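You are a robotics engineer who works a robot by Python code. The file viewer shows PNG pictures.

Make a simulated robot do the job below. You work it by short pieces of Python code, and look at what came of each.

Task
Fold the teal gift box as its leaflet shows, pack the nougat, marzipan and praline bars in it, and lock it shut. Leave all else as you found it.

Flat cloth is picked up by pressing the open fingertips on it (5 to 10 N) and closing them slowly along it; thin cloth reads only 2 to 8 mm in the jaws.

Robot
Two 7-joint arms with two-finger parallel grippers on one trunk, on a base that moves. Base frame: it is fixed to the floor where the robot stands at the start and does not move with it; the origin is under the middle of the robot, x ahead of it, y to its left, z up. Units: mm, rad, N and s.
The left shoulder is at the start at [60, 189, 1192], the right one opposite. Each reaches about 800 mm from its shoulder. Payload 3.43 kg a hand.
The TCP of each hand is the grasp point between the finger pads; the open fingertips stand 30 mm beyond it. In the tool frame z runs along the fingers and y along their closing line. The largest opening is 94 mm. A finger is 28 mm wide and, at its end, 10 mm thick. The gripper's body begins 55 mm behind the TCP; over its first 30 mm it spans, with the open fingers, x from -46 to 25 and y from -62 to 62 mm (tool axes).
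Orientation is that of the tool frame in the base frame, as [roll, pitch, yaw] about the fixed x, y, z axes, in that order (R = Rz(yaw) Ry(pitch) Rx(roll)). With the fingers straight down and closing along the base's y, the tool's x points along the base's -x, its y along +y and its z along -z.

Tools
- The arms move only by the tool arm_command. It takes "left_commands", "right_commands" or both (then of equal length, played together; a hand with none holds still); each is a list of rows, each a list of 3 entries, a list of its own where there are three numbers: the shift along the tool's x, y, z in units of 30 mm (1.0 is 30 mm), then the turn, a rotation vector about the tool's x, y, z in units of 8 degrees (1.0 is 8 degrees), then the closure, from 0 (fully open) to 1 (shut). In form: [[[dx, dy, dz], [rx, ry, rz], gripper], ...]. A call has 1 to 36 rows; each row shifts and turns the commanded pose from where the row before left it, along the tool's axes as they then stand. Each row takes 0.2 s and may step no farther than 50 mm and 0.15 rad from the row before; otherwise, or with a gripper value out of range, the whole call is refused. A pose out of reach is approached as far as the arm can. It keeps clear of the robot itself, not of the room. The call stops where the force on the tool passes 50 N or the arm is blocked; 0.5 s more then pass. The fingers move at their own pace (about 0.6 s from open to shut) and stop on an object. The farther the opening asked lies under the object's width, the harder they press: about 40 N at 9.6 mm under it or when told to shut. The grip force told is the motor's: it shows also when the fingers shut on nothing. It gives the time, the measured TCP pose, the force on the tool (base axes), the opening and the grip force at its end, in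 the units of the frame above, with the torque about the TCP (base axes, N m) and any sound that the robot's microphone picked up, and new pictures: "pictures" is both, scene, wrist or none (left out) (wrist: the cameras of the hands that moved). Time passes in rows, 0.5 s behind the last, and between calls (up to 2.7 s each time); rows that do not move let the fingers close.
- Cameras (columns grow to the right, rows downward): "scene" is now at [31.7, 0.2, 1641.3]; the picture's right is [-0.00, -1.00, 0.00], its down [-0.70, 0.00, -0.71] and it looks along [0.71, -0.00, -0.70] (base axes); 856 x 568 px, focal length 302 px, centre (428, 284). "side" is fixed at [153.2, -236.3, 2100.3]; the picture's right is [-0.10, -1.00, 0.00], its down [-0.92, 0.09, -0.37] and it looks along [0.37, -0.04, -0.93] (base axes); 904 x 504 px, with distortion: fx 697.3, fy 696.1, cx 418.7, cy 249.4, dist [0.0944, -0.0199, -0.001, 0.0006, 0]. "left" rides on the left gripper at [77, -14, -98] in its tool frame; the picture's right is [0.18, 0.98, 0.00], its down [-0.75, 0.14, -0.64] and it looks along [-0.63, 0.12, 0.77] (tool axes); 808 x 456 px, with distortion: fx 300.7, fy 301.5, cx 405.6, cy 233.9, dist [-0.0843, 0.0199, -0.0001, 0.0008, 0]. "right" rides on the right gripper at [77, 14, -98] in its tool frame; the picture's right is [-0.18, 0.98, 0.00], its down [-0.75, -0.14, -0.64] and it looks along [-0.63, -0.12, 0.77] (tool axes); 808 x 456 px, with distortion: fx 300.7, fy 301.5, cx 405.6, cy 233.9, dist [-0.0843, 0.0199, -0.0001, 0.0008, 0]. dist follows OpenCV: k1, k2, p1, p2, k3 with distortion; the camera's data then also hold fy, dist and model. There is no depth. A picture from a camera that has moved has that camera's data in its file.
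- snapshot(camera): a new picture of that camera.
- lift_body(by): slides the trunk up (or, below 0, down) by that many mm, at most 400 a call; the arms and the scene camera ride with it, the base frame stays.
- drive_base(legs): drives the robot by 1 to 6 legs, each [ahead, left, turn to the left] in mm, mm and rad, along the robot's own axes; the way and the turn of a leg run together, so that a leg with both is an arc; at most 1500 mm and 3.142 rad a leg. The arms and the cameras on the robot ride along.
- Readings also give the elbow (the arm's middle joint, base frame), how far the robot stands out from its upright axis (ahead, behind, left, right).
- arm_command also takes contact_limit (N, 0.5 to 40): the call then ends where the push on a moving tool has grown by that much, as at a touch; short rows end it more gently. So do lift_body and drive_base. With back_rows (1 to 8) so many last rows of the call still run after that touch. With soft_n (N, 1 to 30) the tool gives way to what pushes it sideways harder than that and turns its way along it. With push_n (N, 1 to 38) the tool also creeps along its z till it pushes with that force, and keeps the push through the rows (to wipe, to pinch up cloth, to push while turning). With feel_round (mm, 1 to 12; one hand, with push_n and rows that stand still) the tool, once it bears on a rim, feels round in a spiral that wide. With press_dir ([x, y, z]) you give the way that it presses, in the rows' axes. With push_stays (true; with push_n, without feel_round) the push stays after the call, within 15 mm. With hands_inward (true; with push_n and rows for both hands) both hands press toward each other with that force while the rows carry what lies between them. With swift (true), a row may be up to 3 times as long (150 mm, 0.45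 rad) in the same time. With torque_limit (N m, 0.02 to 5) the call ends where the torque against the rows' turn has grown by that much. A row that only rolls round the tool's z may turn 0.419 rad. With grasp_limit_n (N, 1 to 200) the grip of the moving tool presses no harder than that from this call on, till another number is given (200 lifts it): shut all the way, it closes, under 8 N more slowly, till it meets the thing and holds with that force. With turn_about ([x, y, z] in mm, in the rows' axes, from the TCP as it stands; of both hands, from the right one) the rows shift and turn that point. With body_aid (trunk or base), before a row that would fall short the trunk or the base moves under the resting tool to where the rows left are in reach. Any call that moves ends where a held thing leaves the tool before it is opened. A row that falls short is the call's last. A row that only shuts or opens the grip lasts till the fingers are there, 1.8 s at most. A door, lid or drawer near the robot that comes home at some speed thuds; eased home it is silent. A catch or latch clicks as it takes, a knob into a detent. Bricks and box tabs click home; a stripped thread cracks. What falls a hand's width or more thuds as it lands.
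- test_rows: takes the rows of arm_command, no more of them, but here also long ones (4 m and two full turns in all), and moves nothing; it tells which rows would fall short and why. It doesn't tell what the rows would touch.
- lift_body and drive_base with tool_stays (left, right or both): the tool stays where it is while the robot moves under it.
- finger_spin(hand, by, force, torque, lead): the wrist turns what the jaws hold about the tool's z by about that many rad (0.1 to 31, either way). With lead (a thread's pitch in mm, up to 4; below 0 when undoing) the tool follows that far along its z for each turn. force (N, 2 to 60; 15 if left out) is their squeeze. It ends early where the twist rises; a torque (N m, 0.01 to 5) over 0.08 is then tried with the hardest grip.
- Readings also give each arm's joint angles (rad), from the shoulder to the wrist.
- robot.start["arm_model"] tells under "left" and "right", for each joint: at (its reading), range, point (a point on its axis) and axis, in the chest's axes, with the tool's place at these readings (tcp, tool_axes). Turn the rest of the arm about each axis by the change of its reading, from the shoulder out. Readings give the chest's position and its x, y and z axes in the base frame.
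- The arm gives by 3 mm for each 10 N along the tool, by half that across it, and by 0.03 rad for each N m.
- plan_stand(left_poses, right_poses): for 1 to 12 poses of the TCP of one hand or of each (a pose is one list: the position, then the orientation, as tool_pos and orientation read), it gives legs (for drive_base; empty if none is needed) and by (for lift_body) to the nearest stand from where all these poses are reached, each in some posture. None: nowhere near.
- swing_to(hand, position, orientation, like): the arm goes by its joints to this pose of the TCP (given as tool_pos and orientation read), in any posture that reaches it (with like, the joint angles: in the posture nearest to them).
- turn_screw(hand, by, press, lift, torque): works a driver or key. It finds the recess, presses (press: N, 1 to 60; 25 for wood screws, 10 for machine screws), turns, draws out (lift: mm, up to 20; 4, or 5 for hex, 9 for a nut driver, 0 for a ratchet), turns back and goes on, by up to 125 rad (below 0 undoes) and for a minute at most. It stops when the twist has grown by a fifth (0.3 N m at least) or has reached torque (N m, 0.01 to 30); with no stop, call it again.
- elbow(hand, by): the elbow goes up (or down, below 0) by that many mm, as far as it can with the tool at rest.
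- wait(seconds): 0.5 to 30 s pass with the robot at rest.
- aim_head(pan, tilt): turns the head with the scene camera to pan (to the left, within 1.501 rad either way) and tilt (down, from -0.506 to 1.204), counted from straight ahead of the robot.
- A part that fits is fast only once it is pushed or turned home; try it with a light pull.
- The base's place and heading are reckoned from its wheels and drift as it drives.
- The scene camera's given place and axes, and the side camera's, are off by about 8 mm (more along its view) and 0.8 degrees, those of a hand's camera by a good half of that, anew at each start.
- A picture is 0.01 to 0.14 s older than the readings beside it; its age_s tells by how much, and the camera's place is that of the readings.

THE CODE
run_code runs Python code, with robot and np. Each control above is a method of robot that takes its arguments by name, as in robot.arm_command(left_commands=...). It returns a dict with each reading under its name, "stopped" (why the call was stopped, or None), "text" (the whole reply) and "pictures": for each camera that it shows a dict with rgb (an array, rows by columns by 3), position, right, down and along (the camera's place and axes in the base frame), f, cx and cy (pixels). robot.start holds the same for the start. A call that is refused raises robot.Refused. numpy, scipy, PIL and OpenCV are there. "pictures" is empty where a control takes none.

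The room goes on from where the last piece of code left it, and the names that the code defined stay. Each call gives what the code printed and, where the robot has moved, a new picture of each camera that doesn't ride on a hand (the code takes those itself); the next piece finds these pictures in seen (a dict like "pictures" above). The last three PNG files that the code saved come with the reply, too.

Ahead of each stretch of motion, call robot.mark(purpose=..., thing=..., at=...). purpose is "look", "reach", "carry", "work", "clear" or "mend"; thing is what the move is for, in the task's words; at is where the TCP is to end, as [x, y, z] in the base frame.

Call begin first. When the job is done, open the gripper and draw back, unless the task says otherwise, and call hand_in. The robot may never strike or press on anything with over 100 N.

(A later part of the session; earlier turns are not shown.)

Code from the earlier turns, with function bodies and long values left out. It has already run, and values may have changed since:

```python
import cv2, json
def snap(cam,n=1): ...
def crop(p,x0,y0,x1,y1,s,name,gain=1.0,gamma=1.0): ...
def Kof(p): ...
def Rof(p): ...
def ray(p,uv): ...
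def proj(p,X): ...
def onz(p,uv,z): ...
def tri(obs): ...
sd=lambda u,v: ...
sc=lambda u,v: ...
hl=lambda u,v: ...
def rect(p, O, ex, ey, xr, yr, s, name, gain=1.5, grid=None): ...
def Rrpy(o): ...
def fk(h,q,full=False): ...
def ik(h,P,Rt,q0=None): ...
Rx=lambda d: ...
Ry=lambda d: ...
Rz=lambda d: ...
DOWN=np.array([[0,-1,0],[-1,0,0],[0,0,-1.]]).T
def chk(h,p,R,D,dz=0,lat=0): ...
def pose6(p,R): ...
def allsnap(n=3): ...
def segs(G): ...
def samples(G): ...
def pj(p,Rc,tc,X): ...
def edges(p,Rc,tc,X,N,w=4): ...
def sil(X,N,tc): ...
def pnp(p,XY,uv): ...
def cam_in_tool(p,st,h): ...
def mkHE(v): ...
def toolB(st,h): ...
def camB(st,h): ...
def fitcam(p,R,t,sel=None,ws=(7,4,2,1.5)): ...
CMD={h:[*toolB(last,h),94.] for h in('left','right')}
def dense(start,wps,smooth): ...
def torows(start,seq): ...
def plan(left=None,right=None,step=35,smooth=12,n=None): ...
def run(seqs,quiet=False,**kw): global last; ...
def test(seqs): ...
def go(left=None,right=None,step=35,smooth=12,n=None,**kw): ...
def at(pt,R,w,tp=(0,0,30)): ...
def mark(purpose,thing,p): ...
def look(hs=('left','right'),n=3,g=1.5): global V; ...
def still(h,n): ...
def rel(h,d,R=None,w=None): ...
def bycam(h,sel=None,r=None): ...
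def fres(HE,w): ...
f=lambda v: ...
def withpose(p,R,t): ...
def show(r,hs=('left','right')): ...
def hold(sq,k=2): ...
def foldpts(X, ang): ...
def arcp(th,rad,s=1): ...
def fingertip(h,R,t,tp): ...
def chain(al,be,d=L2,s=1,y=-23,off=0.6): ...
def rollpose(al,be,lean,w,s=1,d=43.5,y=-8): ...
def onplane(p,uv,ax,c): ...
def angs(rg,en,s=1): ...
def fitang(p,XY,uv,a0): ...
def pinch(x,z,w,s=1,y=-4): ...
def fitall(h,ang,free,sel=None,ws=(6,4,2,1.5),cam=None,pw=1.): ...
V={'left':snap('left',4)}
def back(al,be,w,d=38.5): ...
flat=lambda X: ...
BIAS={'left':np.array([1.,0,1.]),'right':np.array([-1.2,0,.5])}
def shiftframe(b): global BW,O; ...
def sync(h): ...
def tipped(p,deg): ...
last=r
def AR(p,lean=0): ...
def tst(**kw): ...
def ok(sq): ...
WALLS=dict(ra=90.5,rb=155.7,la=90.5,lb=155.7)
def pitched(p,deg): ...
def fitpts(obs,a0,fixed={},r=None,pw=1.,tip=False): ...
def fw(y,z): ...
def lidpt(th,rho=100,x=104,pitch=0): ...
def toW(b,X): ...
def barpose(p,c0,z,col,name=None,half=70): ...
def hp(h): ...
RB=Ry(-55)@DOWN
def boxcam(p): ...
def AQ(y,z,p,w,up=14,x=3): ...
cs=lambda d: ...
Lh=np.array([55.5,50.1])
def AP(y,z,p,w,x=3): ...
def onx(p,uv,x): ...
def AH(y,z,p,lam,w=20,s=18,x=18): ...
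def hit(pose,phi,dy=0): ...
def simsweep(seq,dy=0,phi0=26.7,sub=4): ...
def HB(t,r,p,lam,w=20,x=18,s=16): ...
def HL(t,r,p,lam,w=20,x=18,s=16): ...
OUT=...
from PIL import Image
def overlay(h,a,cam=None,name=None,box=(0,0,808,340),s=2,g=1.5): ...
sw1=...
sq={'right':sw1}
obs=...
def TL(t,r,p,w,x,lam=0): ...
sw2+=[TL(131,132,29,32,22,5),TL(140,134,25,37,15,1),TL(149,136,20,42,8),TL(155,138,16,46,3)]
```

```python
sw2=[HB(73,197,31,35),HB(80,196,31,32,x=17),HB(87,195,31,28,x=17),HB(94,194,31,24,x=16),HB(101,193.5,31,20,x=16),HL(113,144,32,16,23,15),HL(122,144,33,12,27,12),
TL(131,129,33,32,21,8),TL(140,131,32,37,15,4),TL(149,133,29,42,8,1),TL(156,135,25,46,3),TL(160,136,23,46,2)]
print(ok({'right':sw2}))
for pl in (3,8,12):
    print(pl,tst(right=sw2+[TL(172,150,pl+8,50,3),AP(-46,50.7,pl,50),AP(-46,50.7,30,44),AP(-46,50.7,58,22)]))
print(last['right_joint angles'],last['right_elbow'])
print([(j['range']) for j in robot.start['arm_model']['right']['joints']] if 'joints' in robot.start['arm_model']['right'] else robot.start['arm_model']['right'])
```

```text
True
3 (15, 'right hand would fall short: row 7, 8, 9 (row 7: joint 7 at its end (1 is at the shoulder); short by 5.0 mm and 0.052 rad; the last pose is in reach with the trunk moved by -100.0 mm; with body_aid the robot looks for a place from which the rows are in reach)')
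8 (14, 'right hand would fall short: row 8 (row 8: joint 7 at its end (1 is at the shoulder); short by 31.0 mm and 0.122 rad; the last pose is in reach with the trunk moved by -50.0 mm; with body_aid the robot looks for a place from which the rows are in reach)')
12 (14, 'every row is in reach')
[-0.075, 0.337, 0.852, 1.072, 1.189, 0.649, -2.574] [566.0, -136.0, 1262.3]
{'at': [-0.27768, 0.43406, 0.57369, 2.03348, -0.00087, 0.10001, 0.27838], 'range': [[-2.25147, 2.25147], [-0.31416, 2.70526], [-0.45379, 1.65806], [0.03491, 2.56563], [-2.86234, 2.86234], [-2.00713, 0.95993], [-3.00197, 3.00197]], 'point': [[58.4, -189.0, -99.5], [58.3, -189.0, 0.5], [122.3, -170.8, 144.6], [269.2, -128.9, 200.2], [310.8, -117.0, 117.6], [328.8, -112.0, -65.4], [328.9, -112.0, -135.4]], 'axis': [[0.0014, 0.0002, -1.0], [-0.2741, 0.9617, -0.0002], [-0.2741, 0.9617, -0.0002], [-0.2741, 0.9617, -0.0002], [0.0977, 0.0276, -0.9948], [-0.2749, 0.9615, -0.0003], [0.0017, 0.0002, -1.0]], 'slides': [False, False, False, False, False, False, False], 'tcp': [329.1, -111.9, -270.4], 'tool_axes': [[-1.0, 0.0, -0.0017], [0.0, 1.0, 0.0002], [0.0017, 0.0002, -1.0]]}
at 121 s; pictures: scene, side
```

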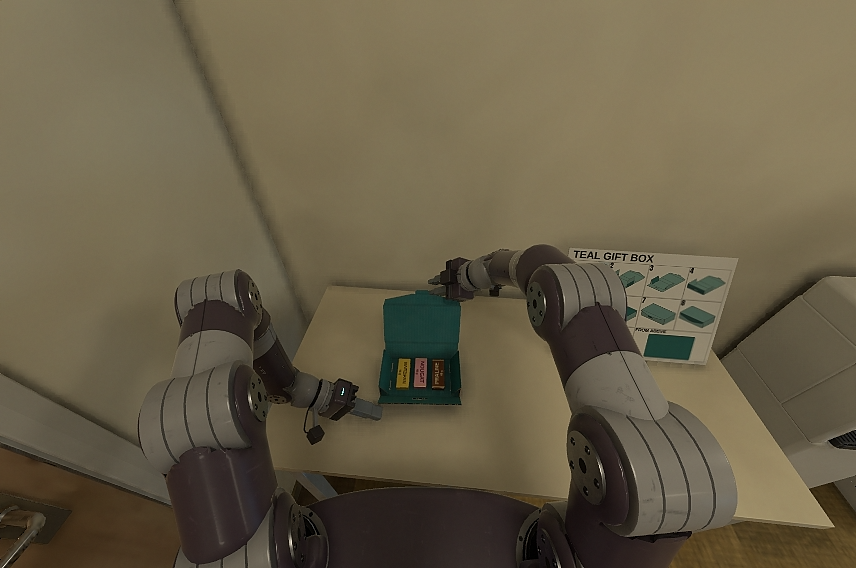

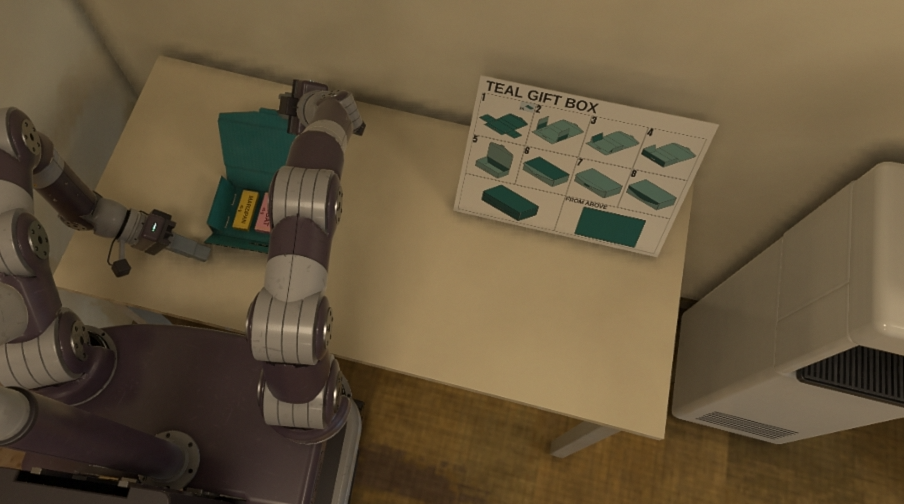

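```python
sw2=[HB(72,196.5,28,32,x=17),HB(78,195,25,26,x=16),HB(85,193.5,23,19,x=16),HB(92,192,22,12,x=16),HB(99,191,23,6,x=15),HL(110,142,25,2,23,14),HL(120,142,27,0,27,10),
TL(130,128,27,32,18),TL(140,131,25,37,12),TL(149,133,22,42,6),TL(156,135,19,46,2),TL(160,136,17,46,1)]
print(ok({'right':sw2}))
for o in simsweep([tuple(CMD['right'])]+sw2,-2,phi0=64): print(o)
for pl in (-10,3,):
    print(pl,tst(right=sw2+[TL(172,150,pl+8,50,3),AP(-46,50.7,pl,50),AP(-46,50.7,30,44),AP(-46,50.7,58,22)]))
```

```text
True
(1, 72.0, array([ 32., 250.]), array([-0., 22.,  7.]))
(2, 78.2, array([ 18., 254.]), array([-14.,  19.,  10.]))
(3, 85.5, array([ 18., 254.]), array([-14.,  20.,   8.]))
(4, 93.0, array([ 18., 256.]), array([-14.,  20.,   5.]))
(5, 104.2, array([ 17., 259.]), array([-13.,  25.,   1.]))
(6, 112.0, array([ 15., 262.]), array([-14.,  27.,  -1.]))
(7, 121.2, array([ 13., 261.]), array([-11.,  28.,  -0.]))
(8, 129.5, array([ 18., 233.]), array([ 0., 26., 29.]))
(9, 139.8, array([ 12., 235.]), array([ 0., 28., 30.]))
(10, 148.8, array([  6., 237.]), array([ 0., 31., 29.]))
(11, 155.8, array([  2., 239.]), array([-0., 33., 29.]))
(12, 160.0, array([  1., 239.]), array([ 0., 33., 30.]))
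-10 (18, 'every row is in reach')
3 (16, "right hand would fall short: row 16 (row 16: the arm would meet the robot's body; short by 1.0 mm and 0.052 rad; the last pose is in reach with the trunk moved by -50.0 mm; with body_aid the robot looks for a place from which the rows are in reach)")
at 121 s; pictures: scene, side
```

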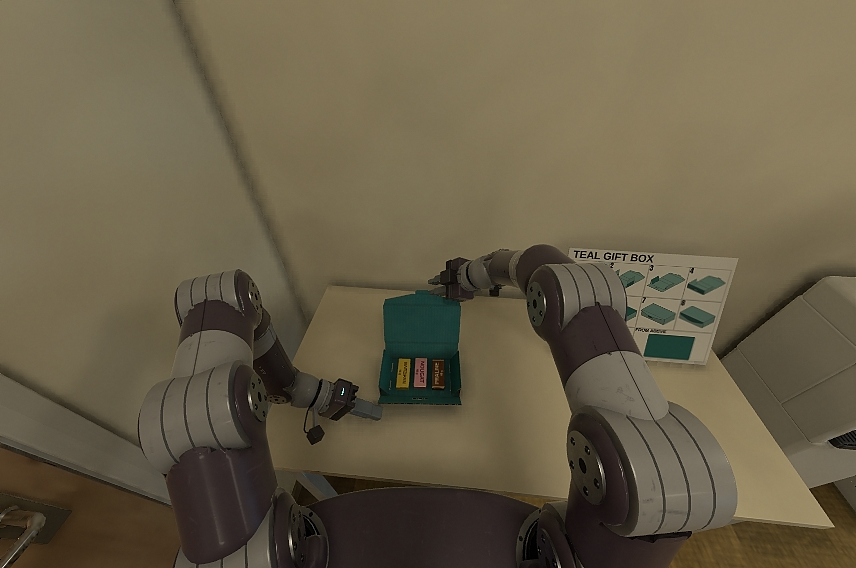

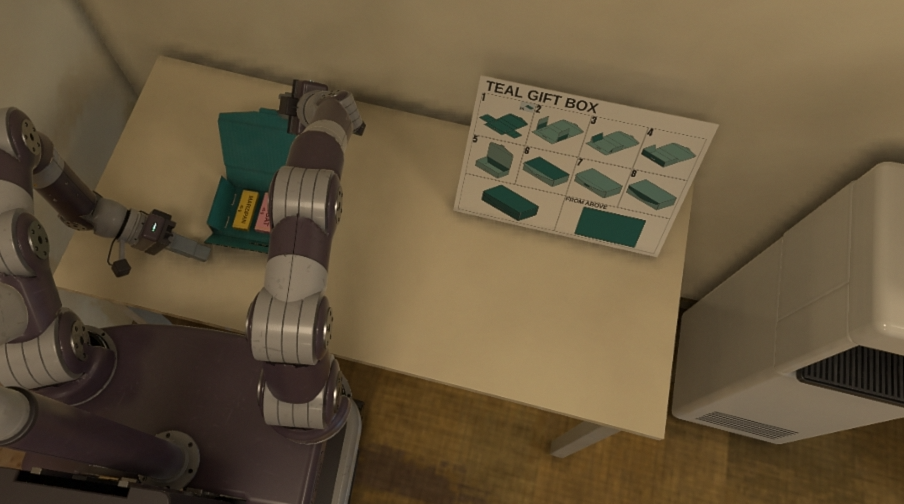

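```python
sw2=[HB(72,196.5,28,32,x=17),HB(78,195.5,25,26,x=16),HB(85,194.5,23,19,x=16),HB(92,193.5,22,12,x=16),HB(99,193,23,6,x=15),HL(110,144,25,2,23,14),HL(120,144,27,0,27,10),
TL(130,129,27,32,18),TL(140,131,25,37,12),TL(149,133,22,42,6),TL(156,135,19,46,2),TL(160,136,17,46,1)]
sq={'right':sw2}
mark('work','lid of the teal gift box',sq['right'][-1][0])
if ok(sq): run(sq)
print(last['right_joint angles'])
look()
```

```text
left pos [-120.35 -109.78   28.1 ] err [ 1.56 -0.36 -3.11] rot [ -0.38 -55.38  -0.34] F [-0.52  0.38 -0.3 ] M [-0.02 -0.01  0.  ] w 0.1 18.8
right pos [ -0.76 -49.48 135.7 ] err [-1.76  0.03  0.75] rot [ 13.54 -13.33  89.39] F [-1.18 -0.22  1.1 ] M [0.   0.02 0.  ] w 46.0 0.0
t 124.0 stopped None {'stops so far': '1, the hardest at 52 N'} []
[-0.625, 0.133, 0.723, 1.714, -0.51, 0.368, -0.471]
at 124 s; pictures: scene, side, left.png, right.png
```

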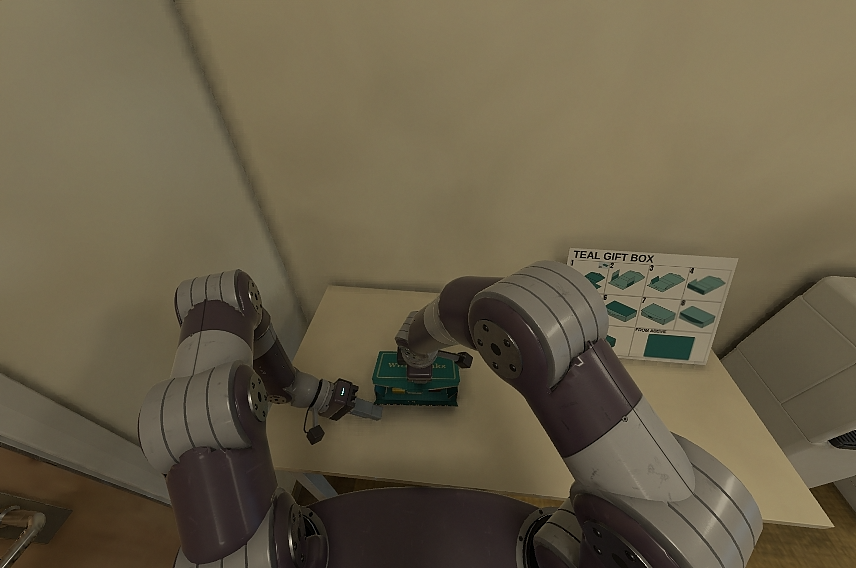

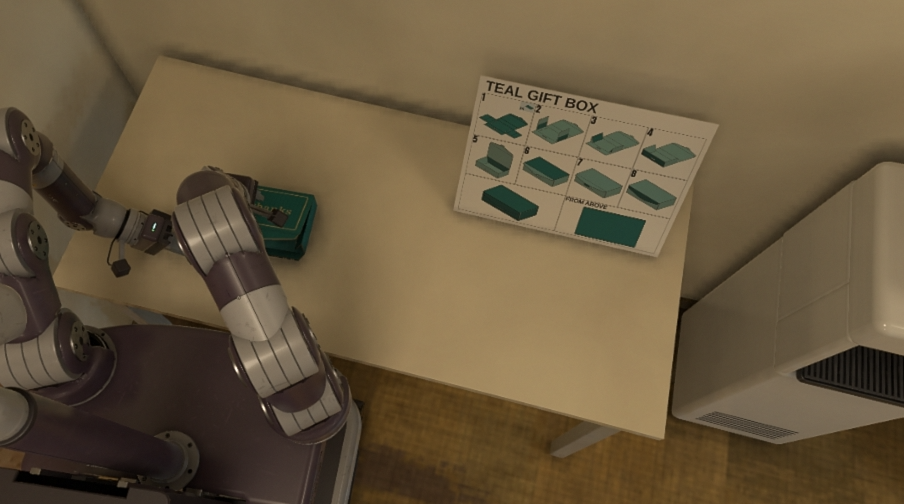

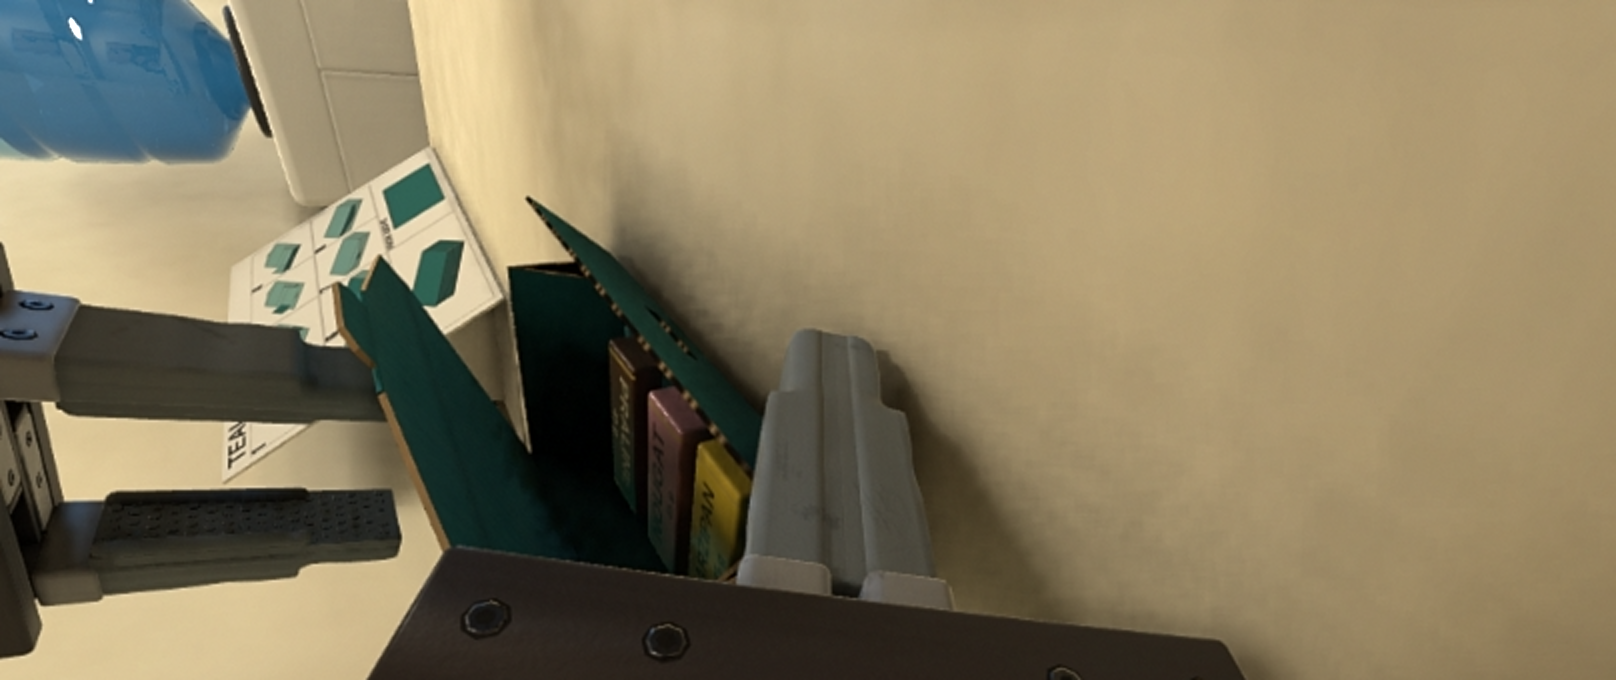

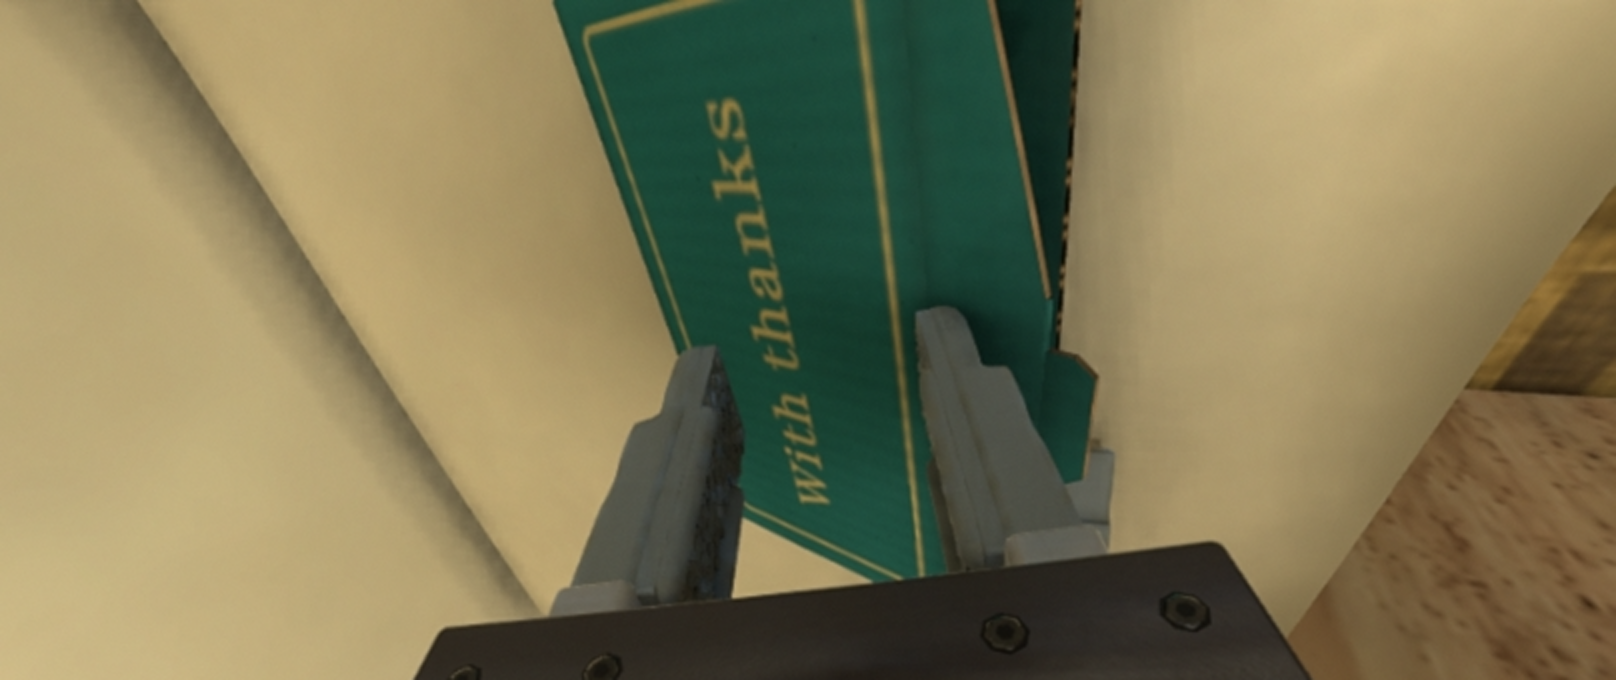

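```python
obs={'right':[((18,251.5),(1052,350)),((13.5,264),(1097,374)),((-13.5,264),(1087,476)),((30,251),(1050,298))],
'left':[((102,-103),(526,196)),((149.5,-54.1),(508,267)),((97.5,233.5),(380,256)),((13.5,264),(335,283)),((-13.5,264),(339,328)),((-18,251.5),(372,367)),((-30,251),(382,396))]}
b,a,c=fitpts(obs,{'f':45,'b':90,'l':70,'fl':3,'t':0},WALLS)
overlay('left',a,c['left'],box=(130,70,430,310),s=5,g=2)
overlay('right',a,c['right'],box=(240,0,600,310),s=4,g=1.7)
crop(seen['scene'],340,320,500,430,8,'scene.png',1.7)
```

```text
blank x,y,yaw,z,pitch,roll [ -9.25 -11.4   -0.53  -0.     0.     0.  ] {'f': 50.8, 'b': 92.6, 'l': 66.2, 'fl': -5.3, 't': 1.7} res [-2.1 -1.2  2.3  2.7  0.1 -1.  -0.4 -0.6 -0.1 -0.1 -0.4  0.1  0.1  0.1 -0.9 -0.6 -0.1 -0.9  1.5  1.5 -0.4 -0.2]
right tcp in blank [ 10.26 -37.39 136.24]
left tcp in blank [-111.02  -99.95   27.39]
at 124 s; pictures: left_ov.png, right_ov.png, scene.png
```

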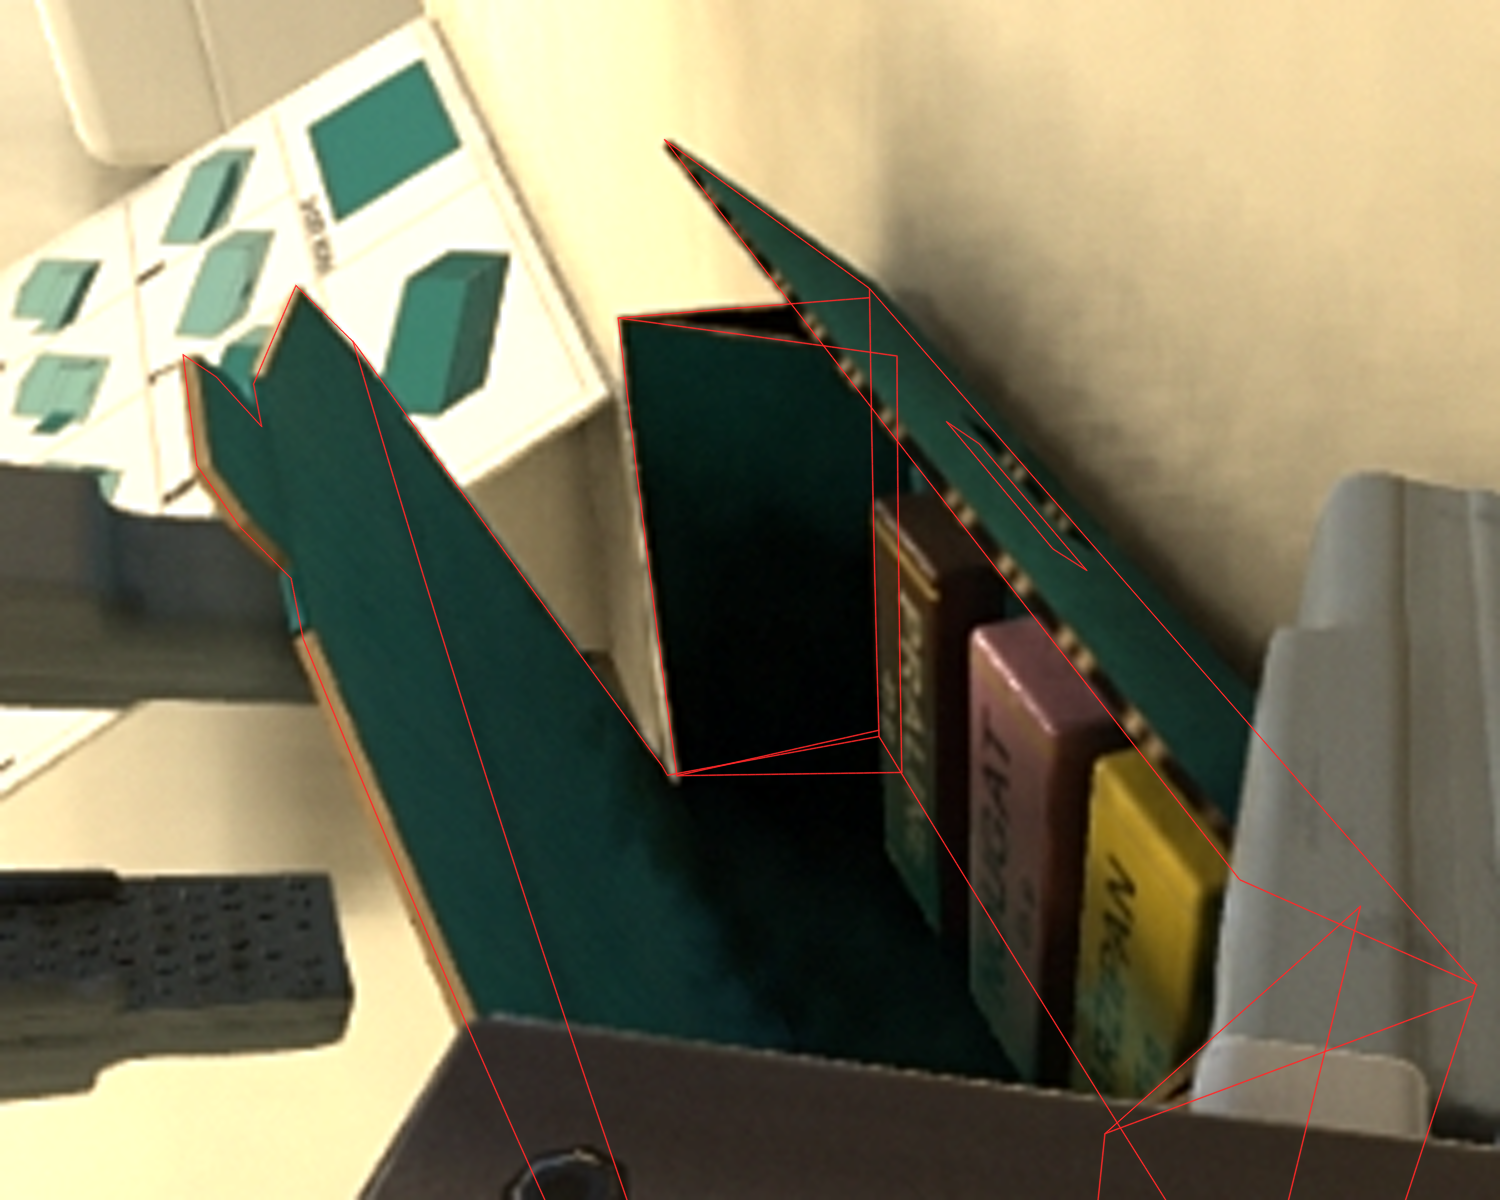

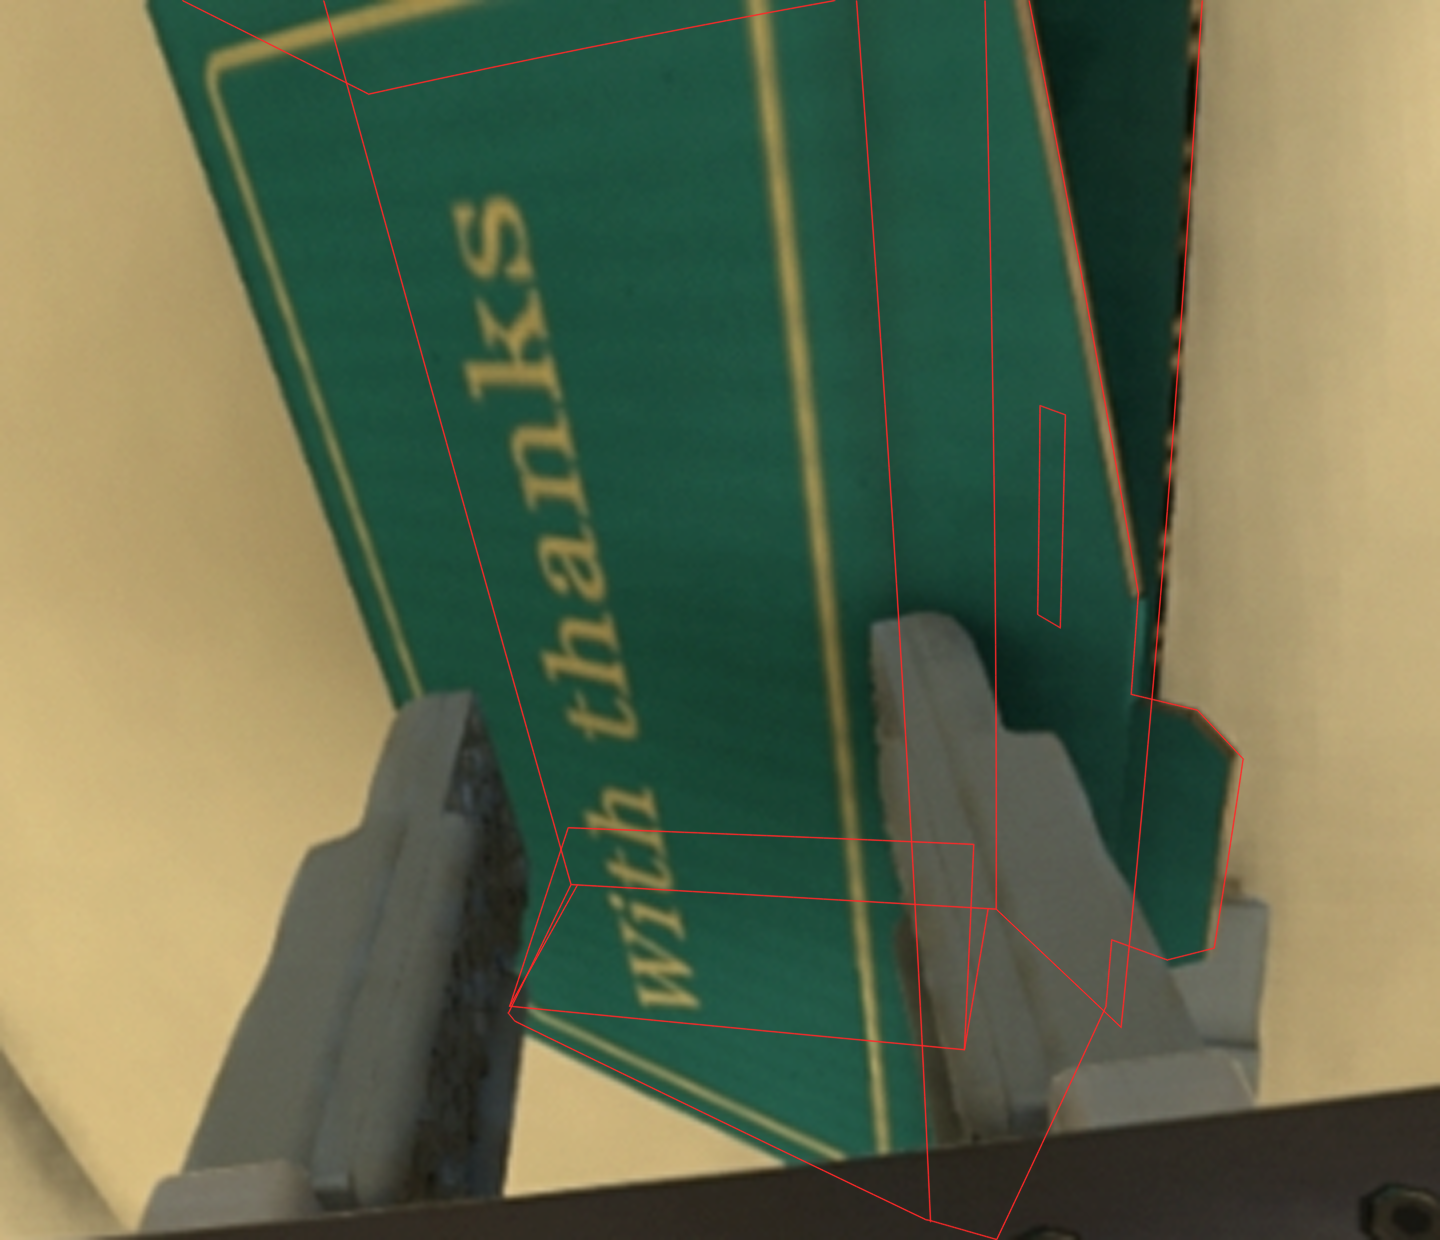

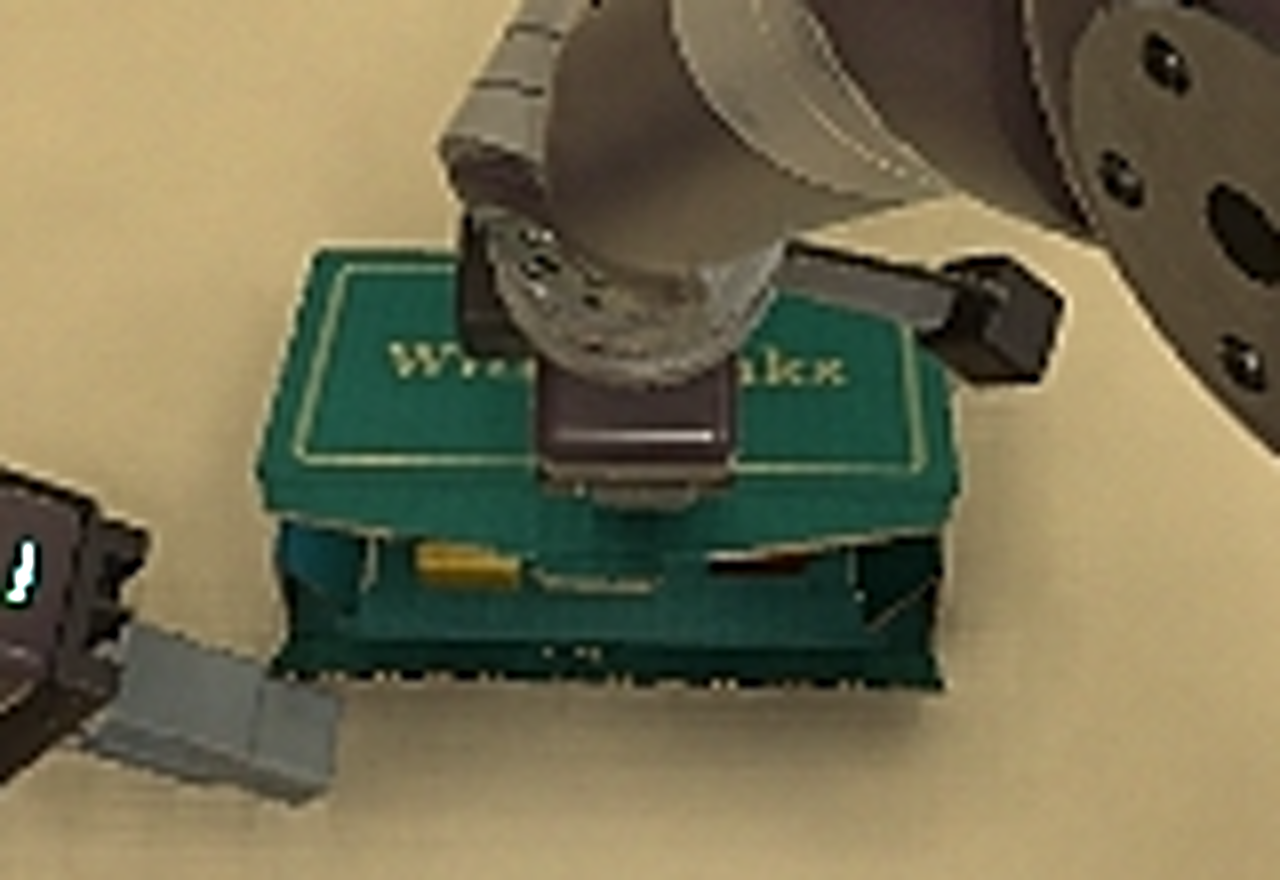

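```python
shiftframe(b);print(CMD['right'][0],toolB(last,'right')[0],CMD['left'][0],toolB(last,'left')[0])
print(last['trunk travel left (down, up)'],last['stands out'])
for dy,dz in ((0,0),(0,60),(0,110),(40,0),(80,0)):
    o=[]
    for pm in (55,62,70,78):
        n,t=tst(right=[AP(-50+dy,50.7+dz,0,14,0),AP(-50+dy,50.7+dz,0,48,0),AP(-50+dy,50.7+dz,30,36,0),AP(-50+dy,50.7+dz,pm,40*np.cos(np.radians(pm))-6,0)]);o.append((pm,t[:18] if 'every' in t else t[28:125]))
    print(dy,dz,o)
```

```text
[ 10.6  -38.01 134.95] [  8.84 -38.   135.7 ] [-111.75  -99.05   31.21] [-110.18  -99.4    28.1 ]
[-657.0, 333.0] [438.0, 250.0, 356.0, 279.0]
0 0 [(55, " row 10 (row 10: the arm would meet the robot's body; short by 1.0 mm and 0.07 rad; the last pose"), (62, " row 9, 10 (row 9: the arm would meet the robot's body; short by 2.0 mm and 0.122 rad; the last p"), (70, " row 9, 10, 11 (row 9: the arm would meet the robot's body; short by 2.0 mm and 0.122 rad; the la"), (78, " row 9, 10, 11, 12 (row 9: the arm would meet the robot's body; short by 2.0 mm and 0.105 rad; th")]
0 60 [(55, 'every row is in re'), (62, " row 10 (row 10: the arm would meet the robot's body; short by 1.0 mm and 0.087 rad; the last pos"), (70, " row 10, 11 (row 10: the arm would meet the robot's body; short by 2.0 mm and 0.157 rad; the last"), (78, " row 10, 11, 12 (row 10: the arm would meet the robot's body; short by 2.0 mm and 0.122 rad; the ")]
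0 110 [(55, 'every row is in re'), (62, 'every row is in re'), (70, ' row 10, 11 (row 10: joint 2, 6 at its end (1 is at the shoulder); short by 2.0 mm and 0.052 rad;'), (78, ' row 11, 12 (row 11: joint 2, 6 at its end (1 is at the shoulder); short by 3.0 mm and 0.175 rad;')]
40 0 [(55, 'every row is in re'), (62, 'every row is in re'), (70, ' row 10, 11 (row 10: joint 3, 6 at its end (1 is at the shoulder); short by 2.0 mm and 0.052 rad;'), (78, ' row 11, 12 (row 11: joint 3, 6 at its end (1 is at the shoulder); short by 4.0 mm and 0.192 rad;')]
80 0 [(55, 'every row is in re'), (62, 'every row is in re'), (70, ' row 11 (row 11: joint 3, 6 at its end (1 is at the shoulder); short by 2.0 mm and 0.087 rad; ano'), (78, ' row 11, 12 (row 11: joint 3, 6 at its end (1 is at the shoulder); short by 2.0 mm and 0.14 rad; ')]
at 124 s; pictures: scene, side
```

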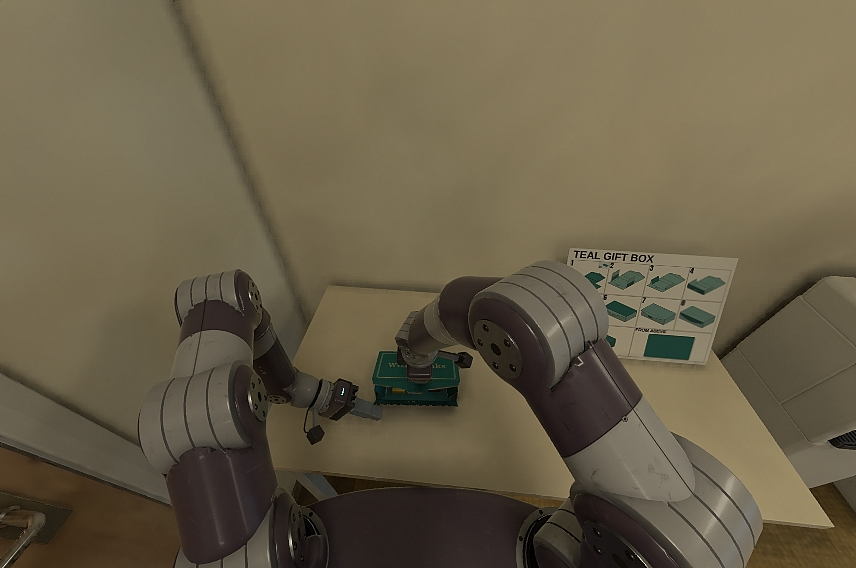

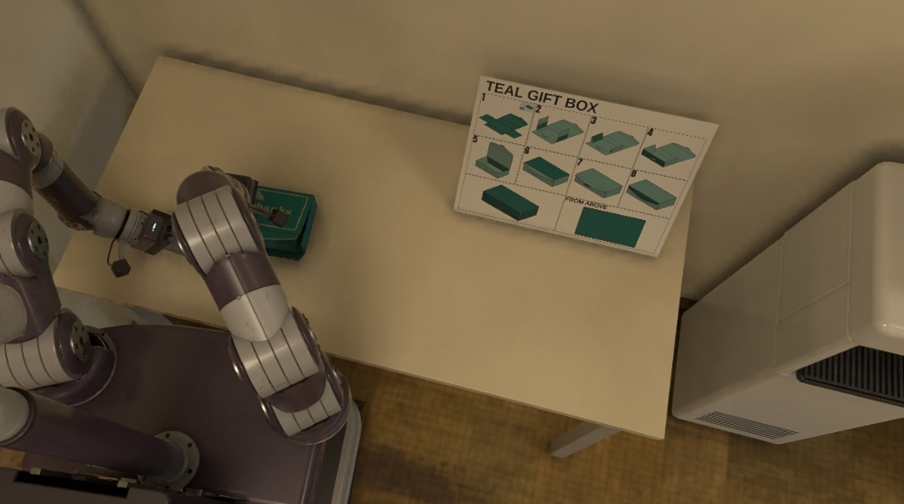

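```python
mark('work','lid of the teal gift box',CMD['right'][0])
last=robot.drive_base(legs=[[-55,0,0]],tool_stays='both');show(last)
print(last['right_joint angles'],last['left_joint angles'])
look()
```

```text
left pos [-109.8   -98.56   27.2 ] err [ 1.95  0.49 -4.01] rot [ -0.18 -55.38   0.04] F [-0.05  0.19  0.2 ] M [-0.04  0.02  0.01] w 0.1 18.1
right pos [ 10.89 -37.52 135.2 ] err [0.28 0.49 0.25] rot [ 13.55 -13.25  89.8 ] F [ 0.32 -0.01  0.1 ] M [-0.01 -0.01 -0.01] w 46.0 0.0
t 125.5 stopped None {'stops so far': '1, the hardest at 52 N', 'cut short': 'leg 1'} []
[-0.576, 0.208, 0.714, 1.609, -0.44, 0.393, -0.59] [0.337, 0.93, 0.358, 1.827, 1.19, 0.976, -1.543]
at 125 s; pictures: scene, side, left.png, right.png
```

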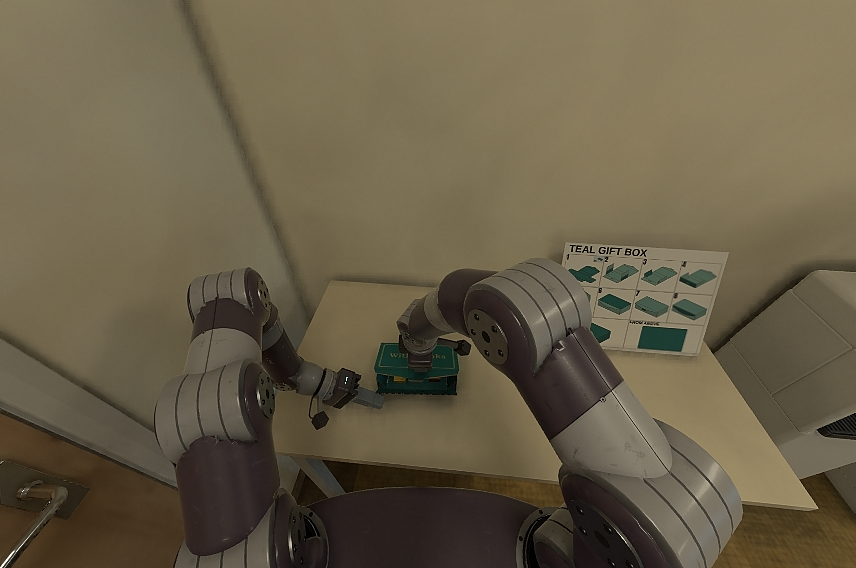

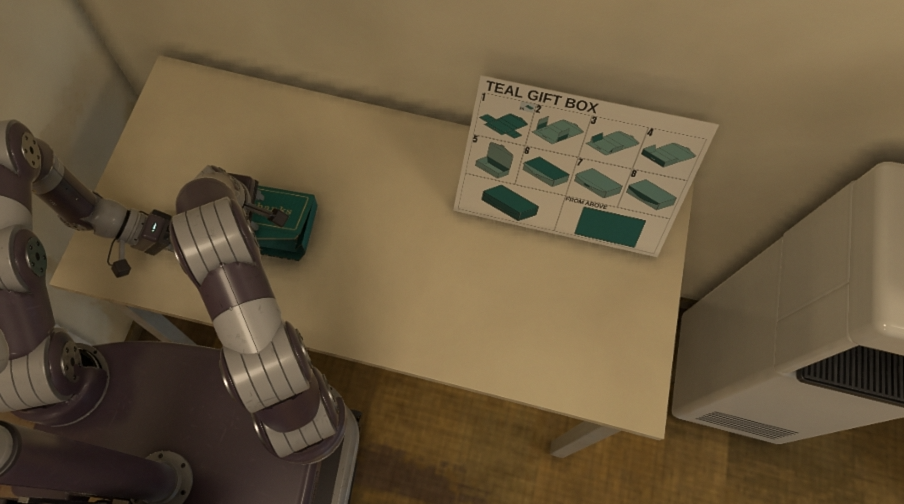

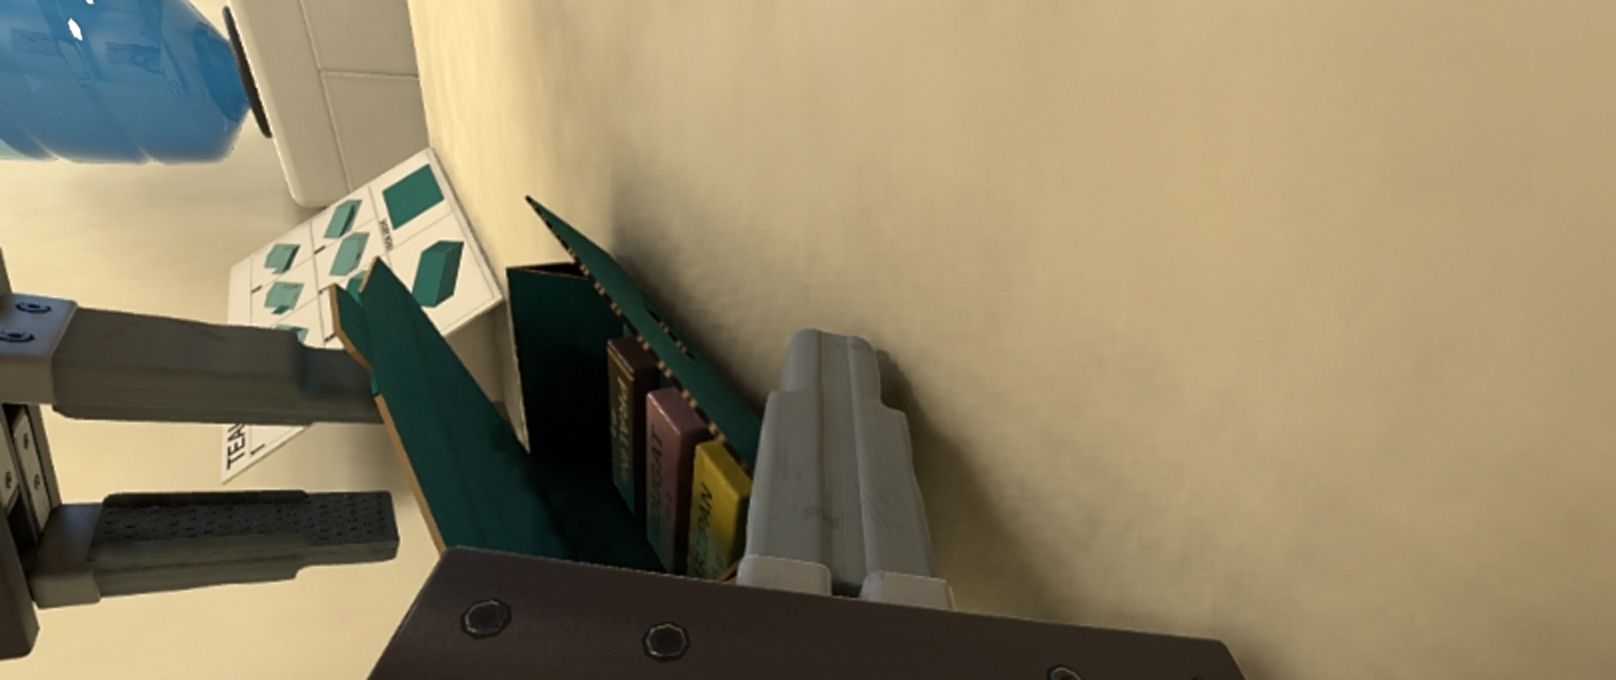

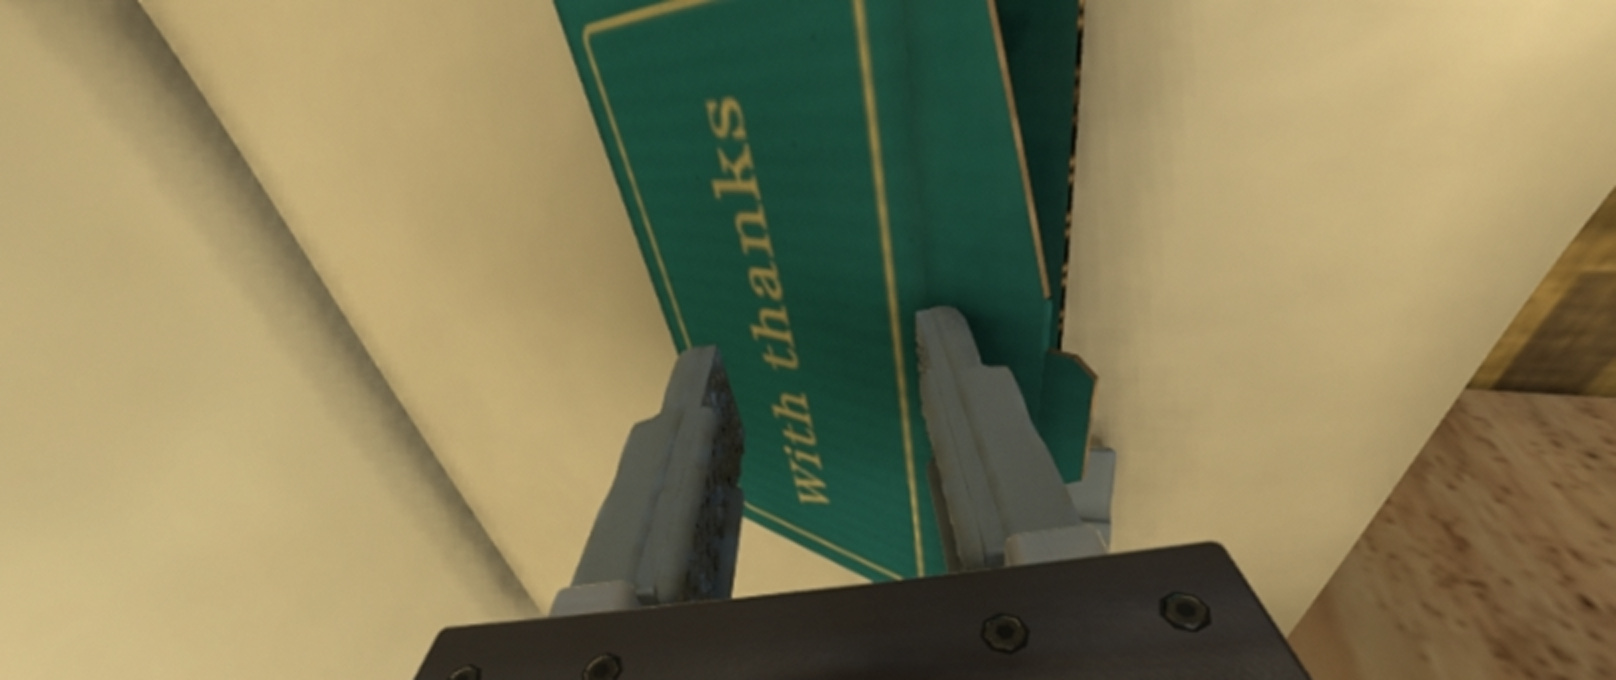

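```python
print(last['text'][:300],last['robot x, y, heading'])
obs={'right':[((18,252),(1052,350)),((13.5,263.5),(1096,374)),((-13.5,263.5),(1087,476)),((30,251),(1049,298))],
'left':[((102,-103),(526,195)),((149.5,-54.1),(506,268)),((149.5,54.1),(529,452)),((97.5,233.5),(377,257)),((13.5,263.5),(331,285)),((-13.5,263.5),(335,330)),((-18,252),(369,369)),((-30,251),(379,397))]}
b,a,c=fitpts(obs,{'f':45,'b':90,'l':70,'fl':3,'t':0},WALLS)
for yaw in (0,8,15):
    print(yaw,tst(left=[at([-95,-70,19],Rz(yaw)@RB,0)]))
for pm in (55,58,62,66):
    print(pm,tst(right=[AP(-50,50.7,0,14,0),AP(-50,50.7,0,48,0),AP(-50,50.7,30,36,0),AP(-50,50.7,pm,40*np.cos(np.radians(pm))-6,0)]))
```

```text
time: 125.5
left_tool_pos: [708.7, 142.3, 806.8]
left_orientation: [-2.175, -0.003, 2.863]
left_force: [0.2, 0.0, 0.2]
left_wrist_torque: [0.03, 0.03, 0.01]
left_gripper_width: 0.1
left_grasp_force: 18.1
left_joint angles: [0.337, 0.93, 0.358, 1.827, 1.19, 0.976, -1.543]
left_elbow: [710.9, 301.5, 1 [316.9, 105.5, -0.254]
blank x,y,yaw,z,pitch,roll [ 1.09  0.87  0.06 -0.    0.    0.  ] {'f': 49.1, 'b': 92.8, 'l': 65.9, 'fl': -4.8, 't': 0.4} res [-1.1 -0.9  1.6  2.6 -0.7 -1.  -0.1 -0.7 -0.2 -0.2 -0.4  0.3  0.2 -0.1  0.2  0.3 -0.3 -0.1  0.4 -0.5  0.6  0.4 -0.7 -0.2]
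right tcp in blank [ 10.29 -37.47 135.75]
left tcp in blank [-111.11  -99.96   26.66]
0 (1, 'left hand would fall short: row 1 (row 1: joint 6 at its end (1 is at the shoulder); short by 31.0 mm and 0.0 rad; another posture of the arm reaches the last pose; with body_aid the robot looks for a place from which the rows are in reach)')
8 (1, 'left hand would fall short: row 1 (row 1: joint 6 at its end (1 is at the shoulder); short by 9.0 mm and 0.035 rad; another posture of the arm reaches the last pose; with body_aid the robot looks for a place from which the rows are in reach)')
15 (3, 'every row is in reach')
55 (10, 'every row is in reach')
58 (10, 'every row is in reach')
62 (10, 'every row is in reach')
66 (11, 'right hand would fall short: row 11 (row 11: joint 3, 6 at its end (1 is at the shoulder); short by 2.0 mm and 0.07 rad; another posture of the arm reaches the last pose; with body_aid the robot looks for a place from which the rows are in reach)')
at 125 s; pictures: scene, side
```

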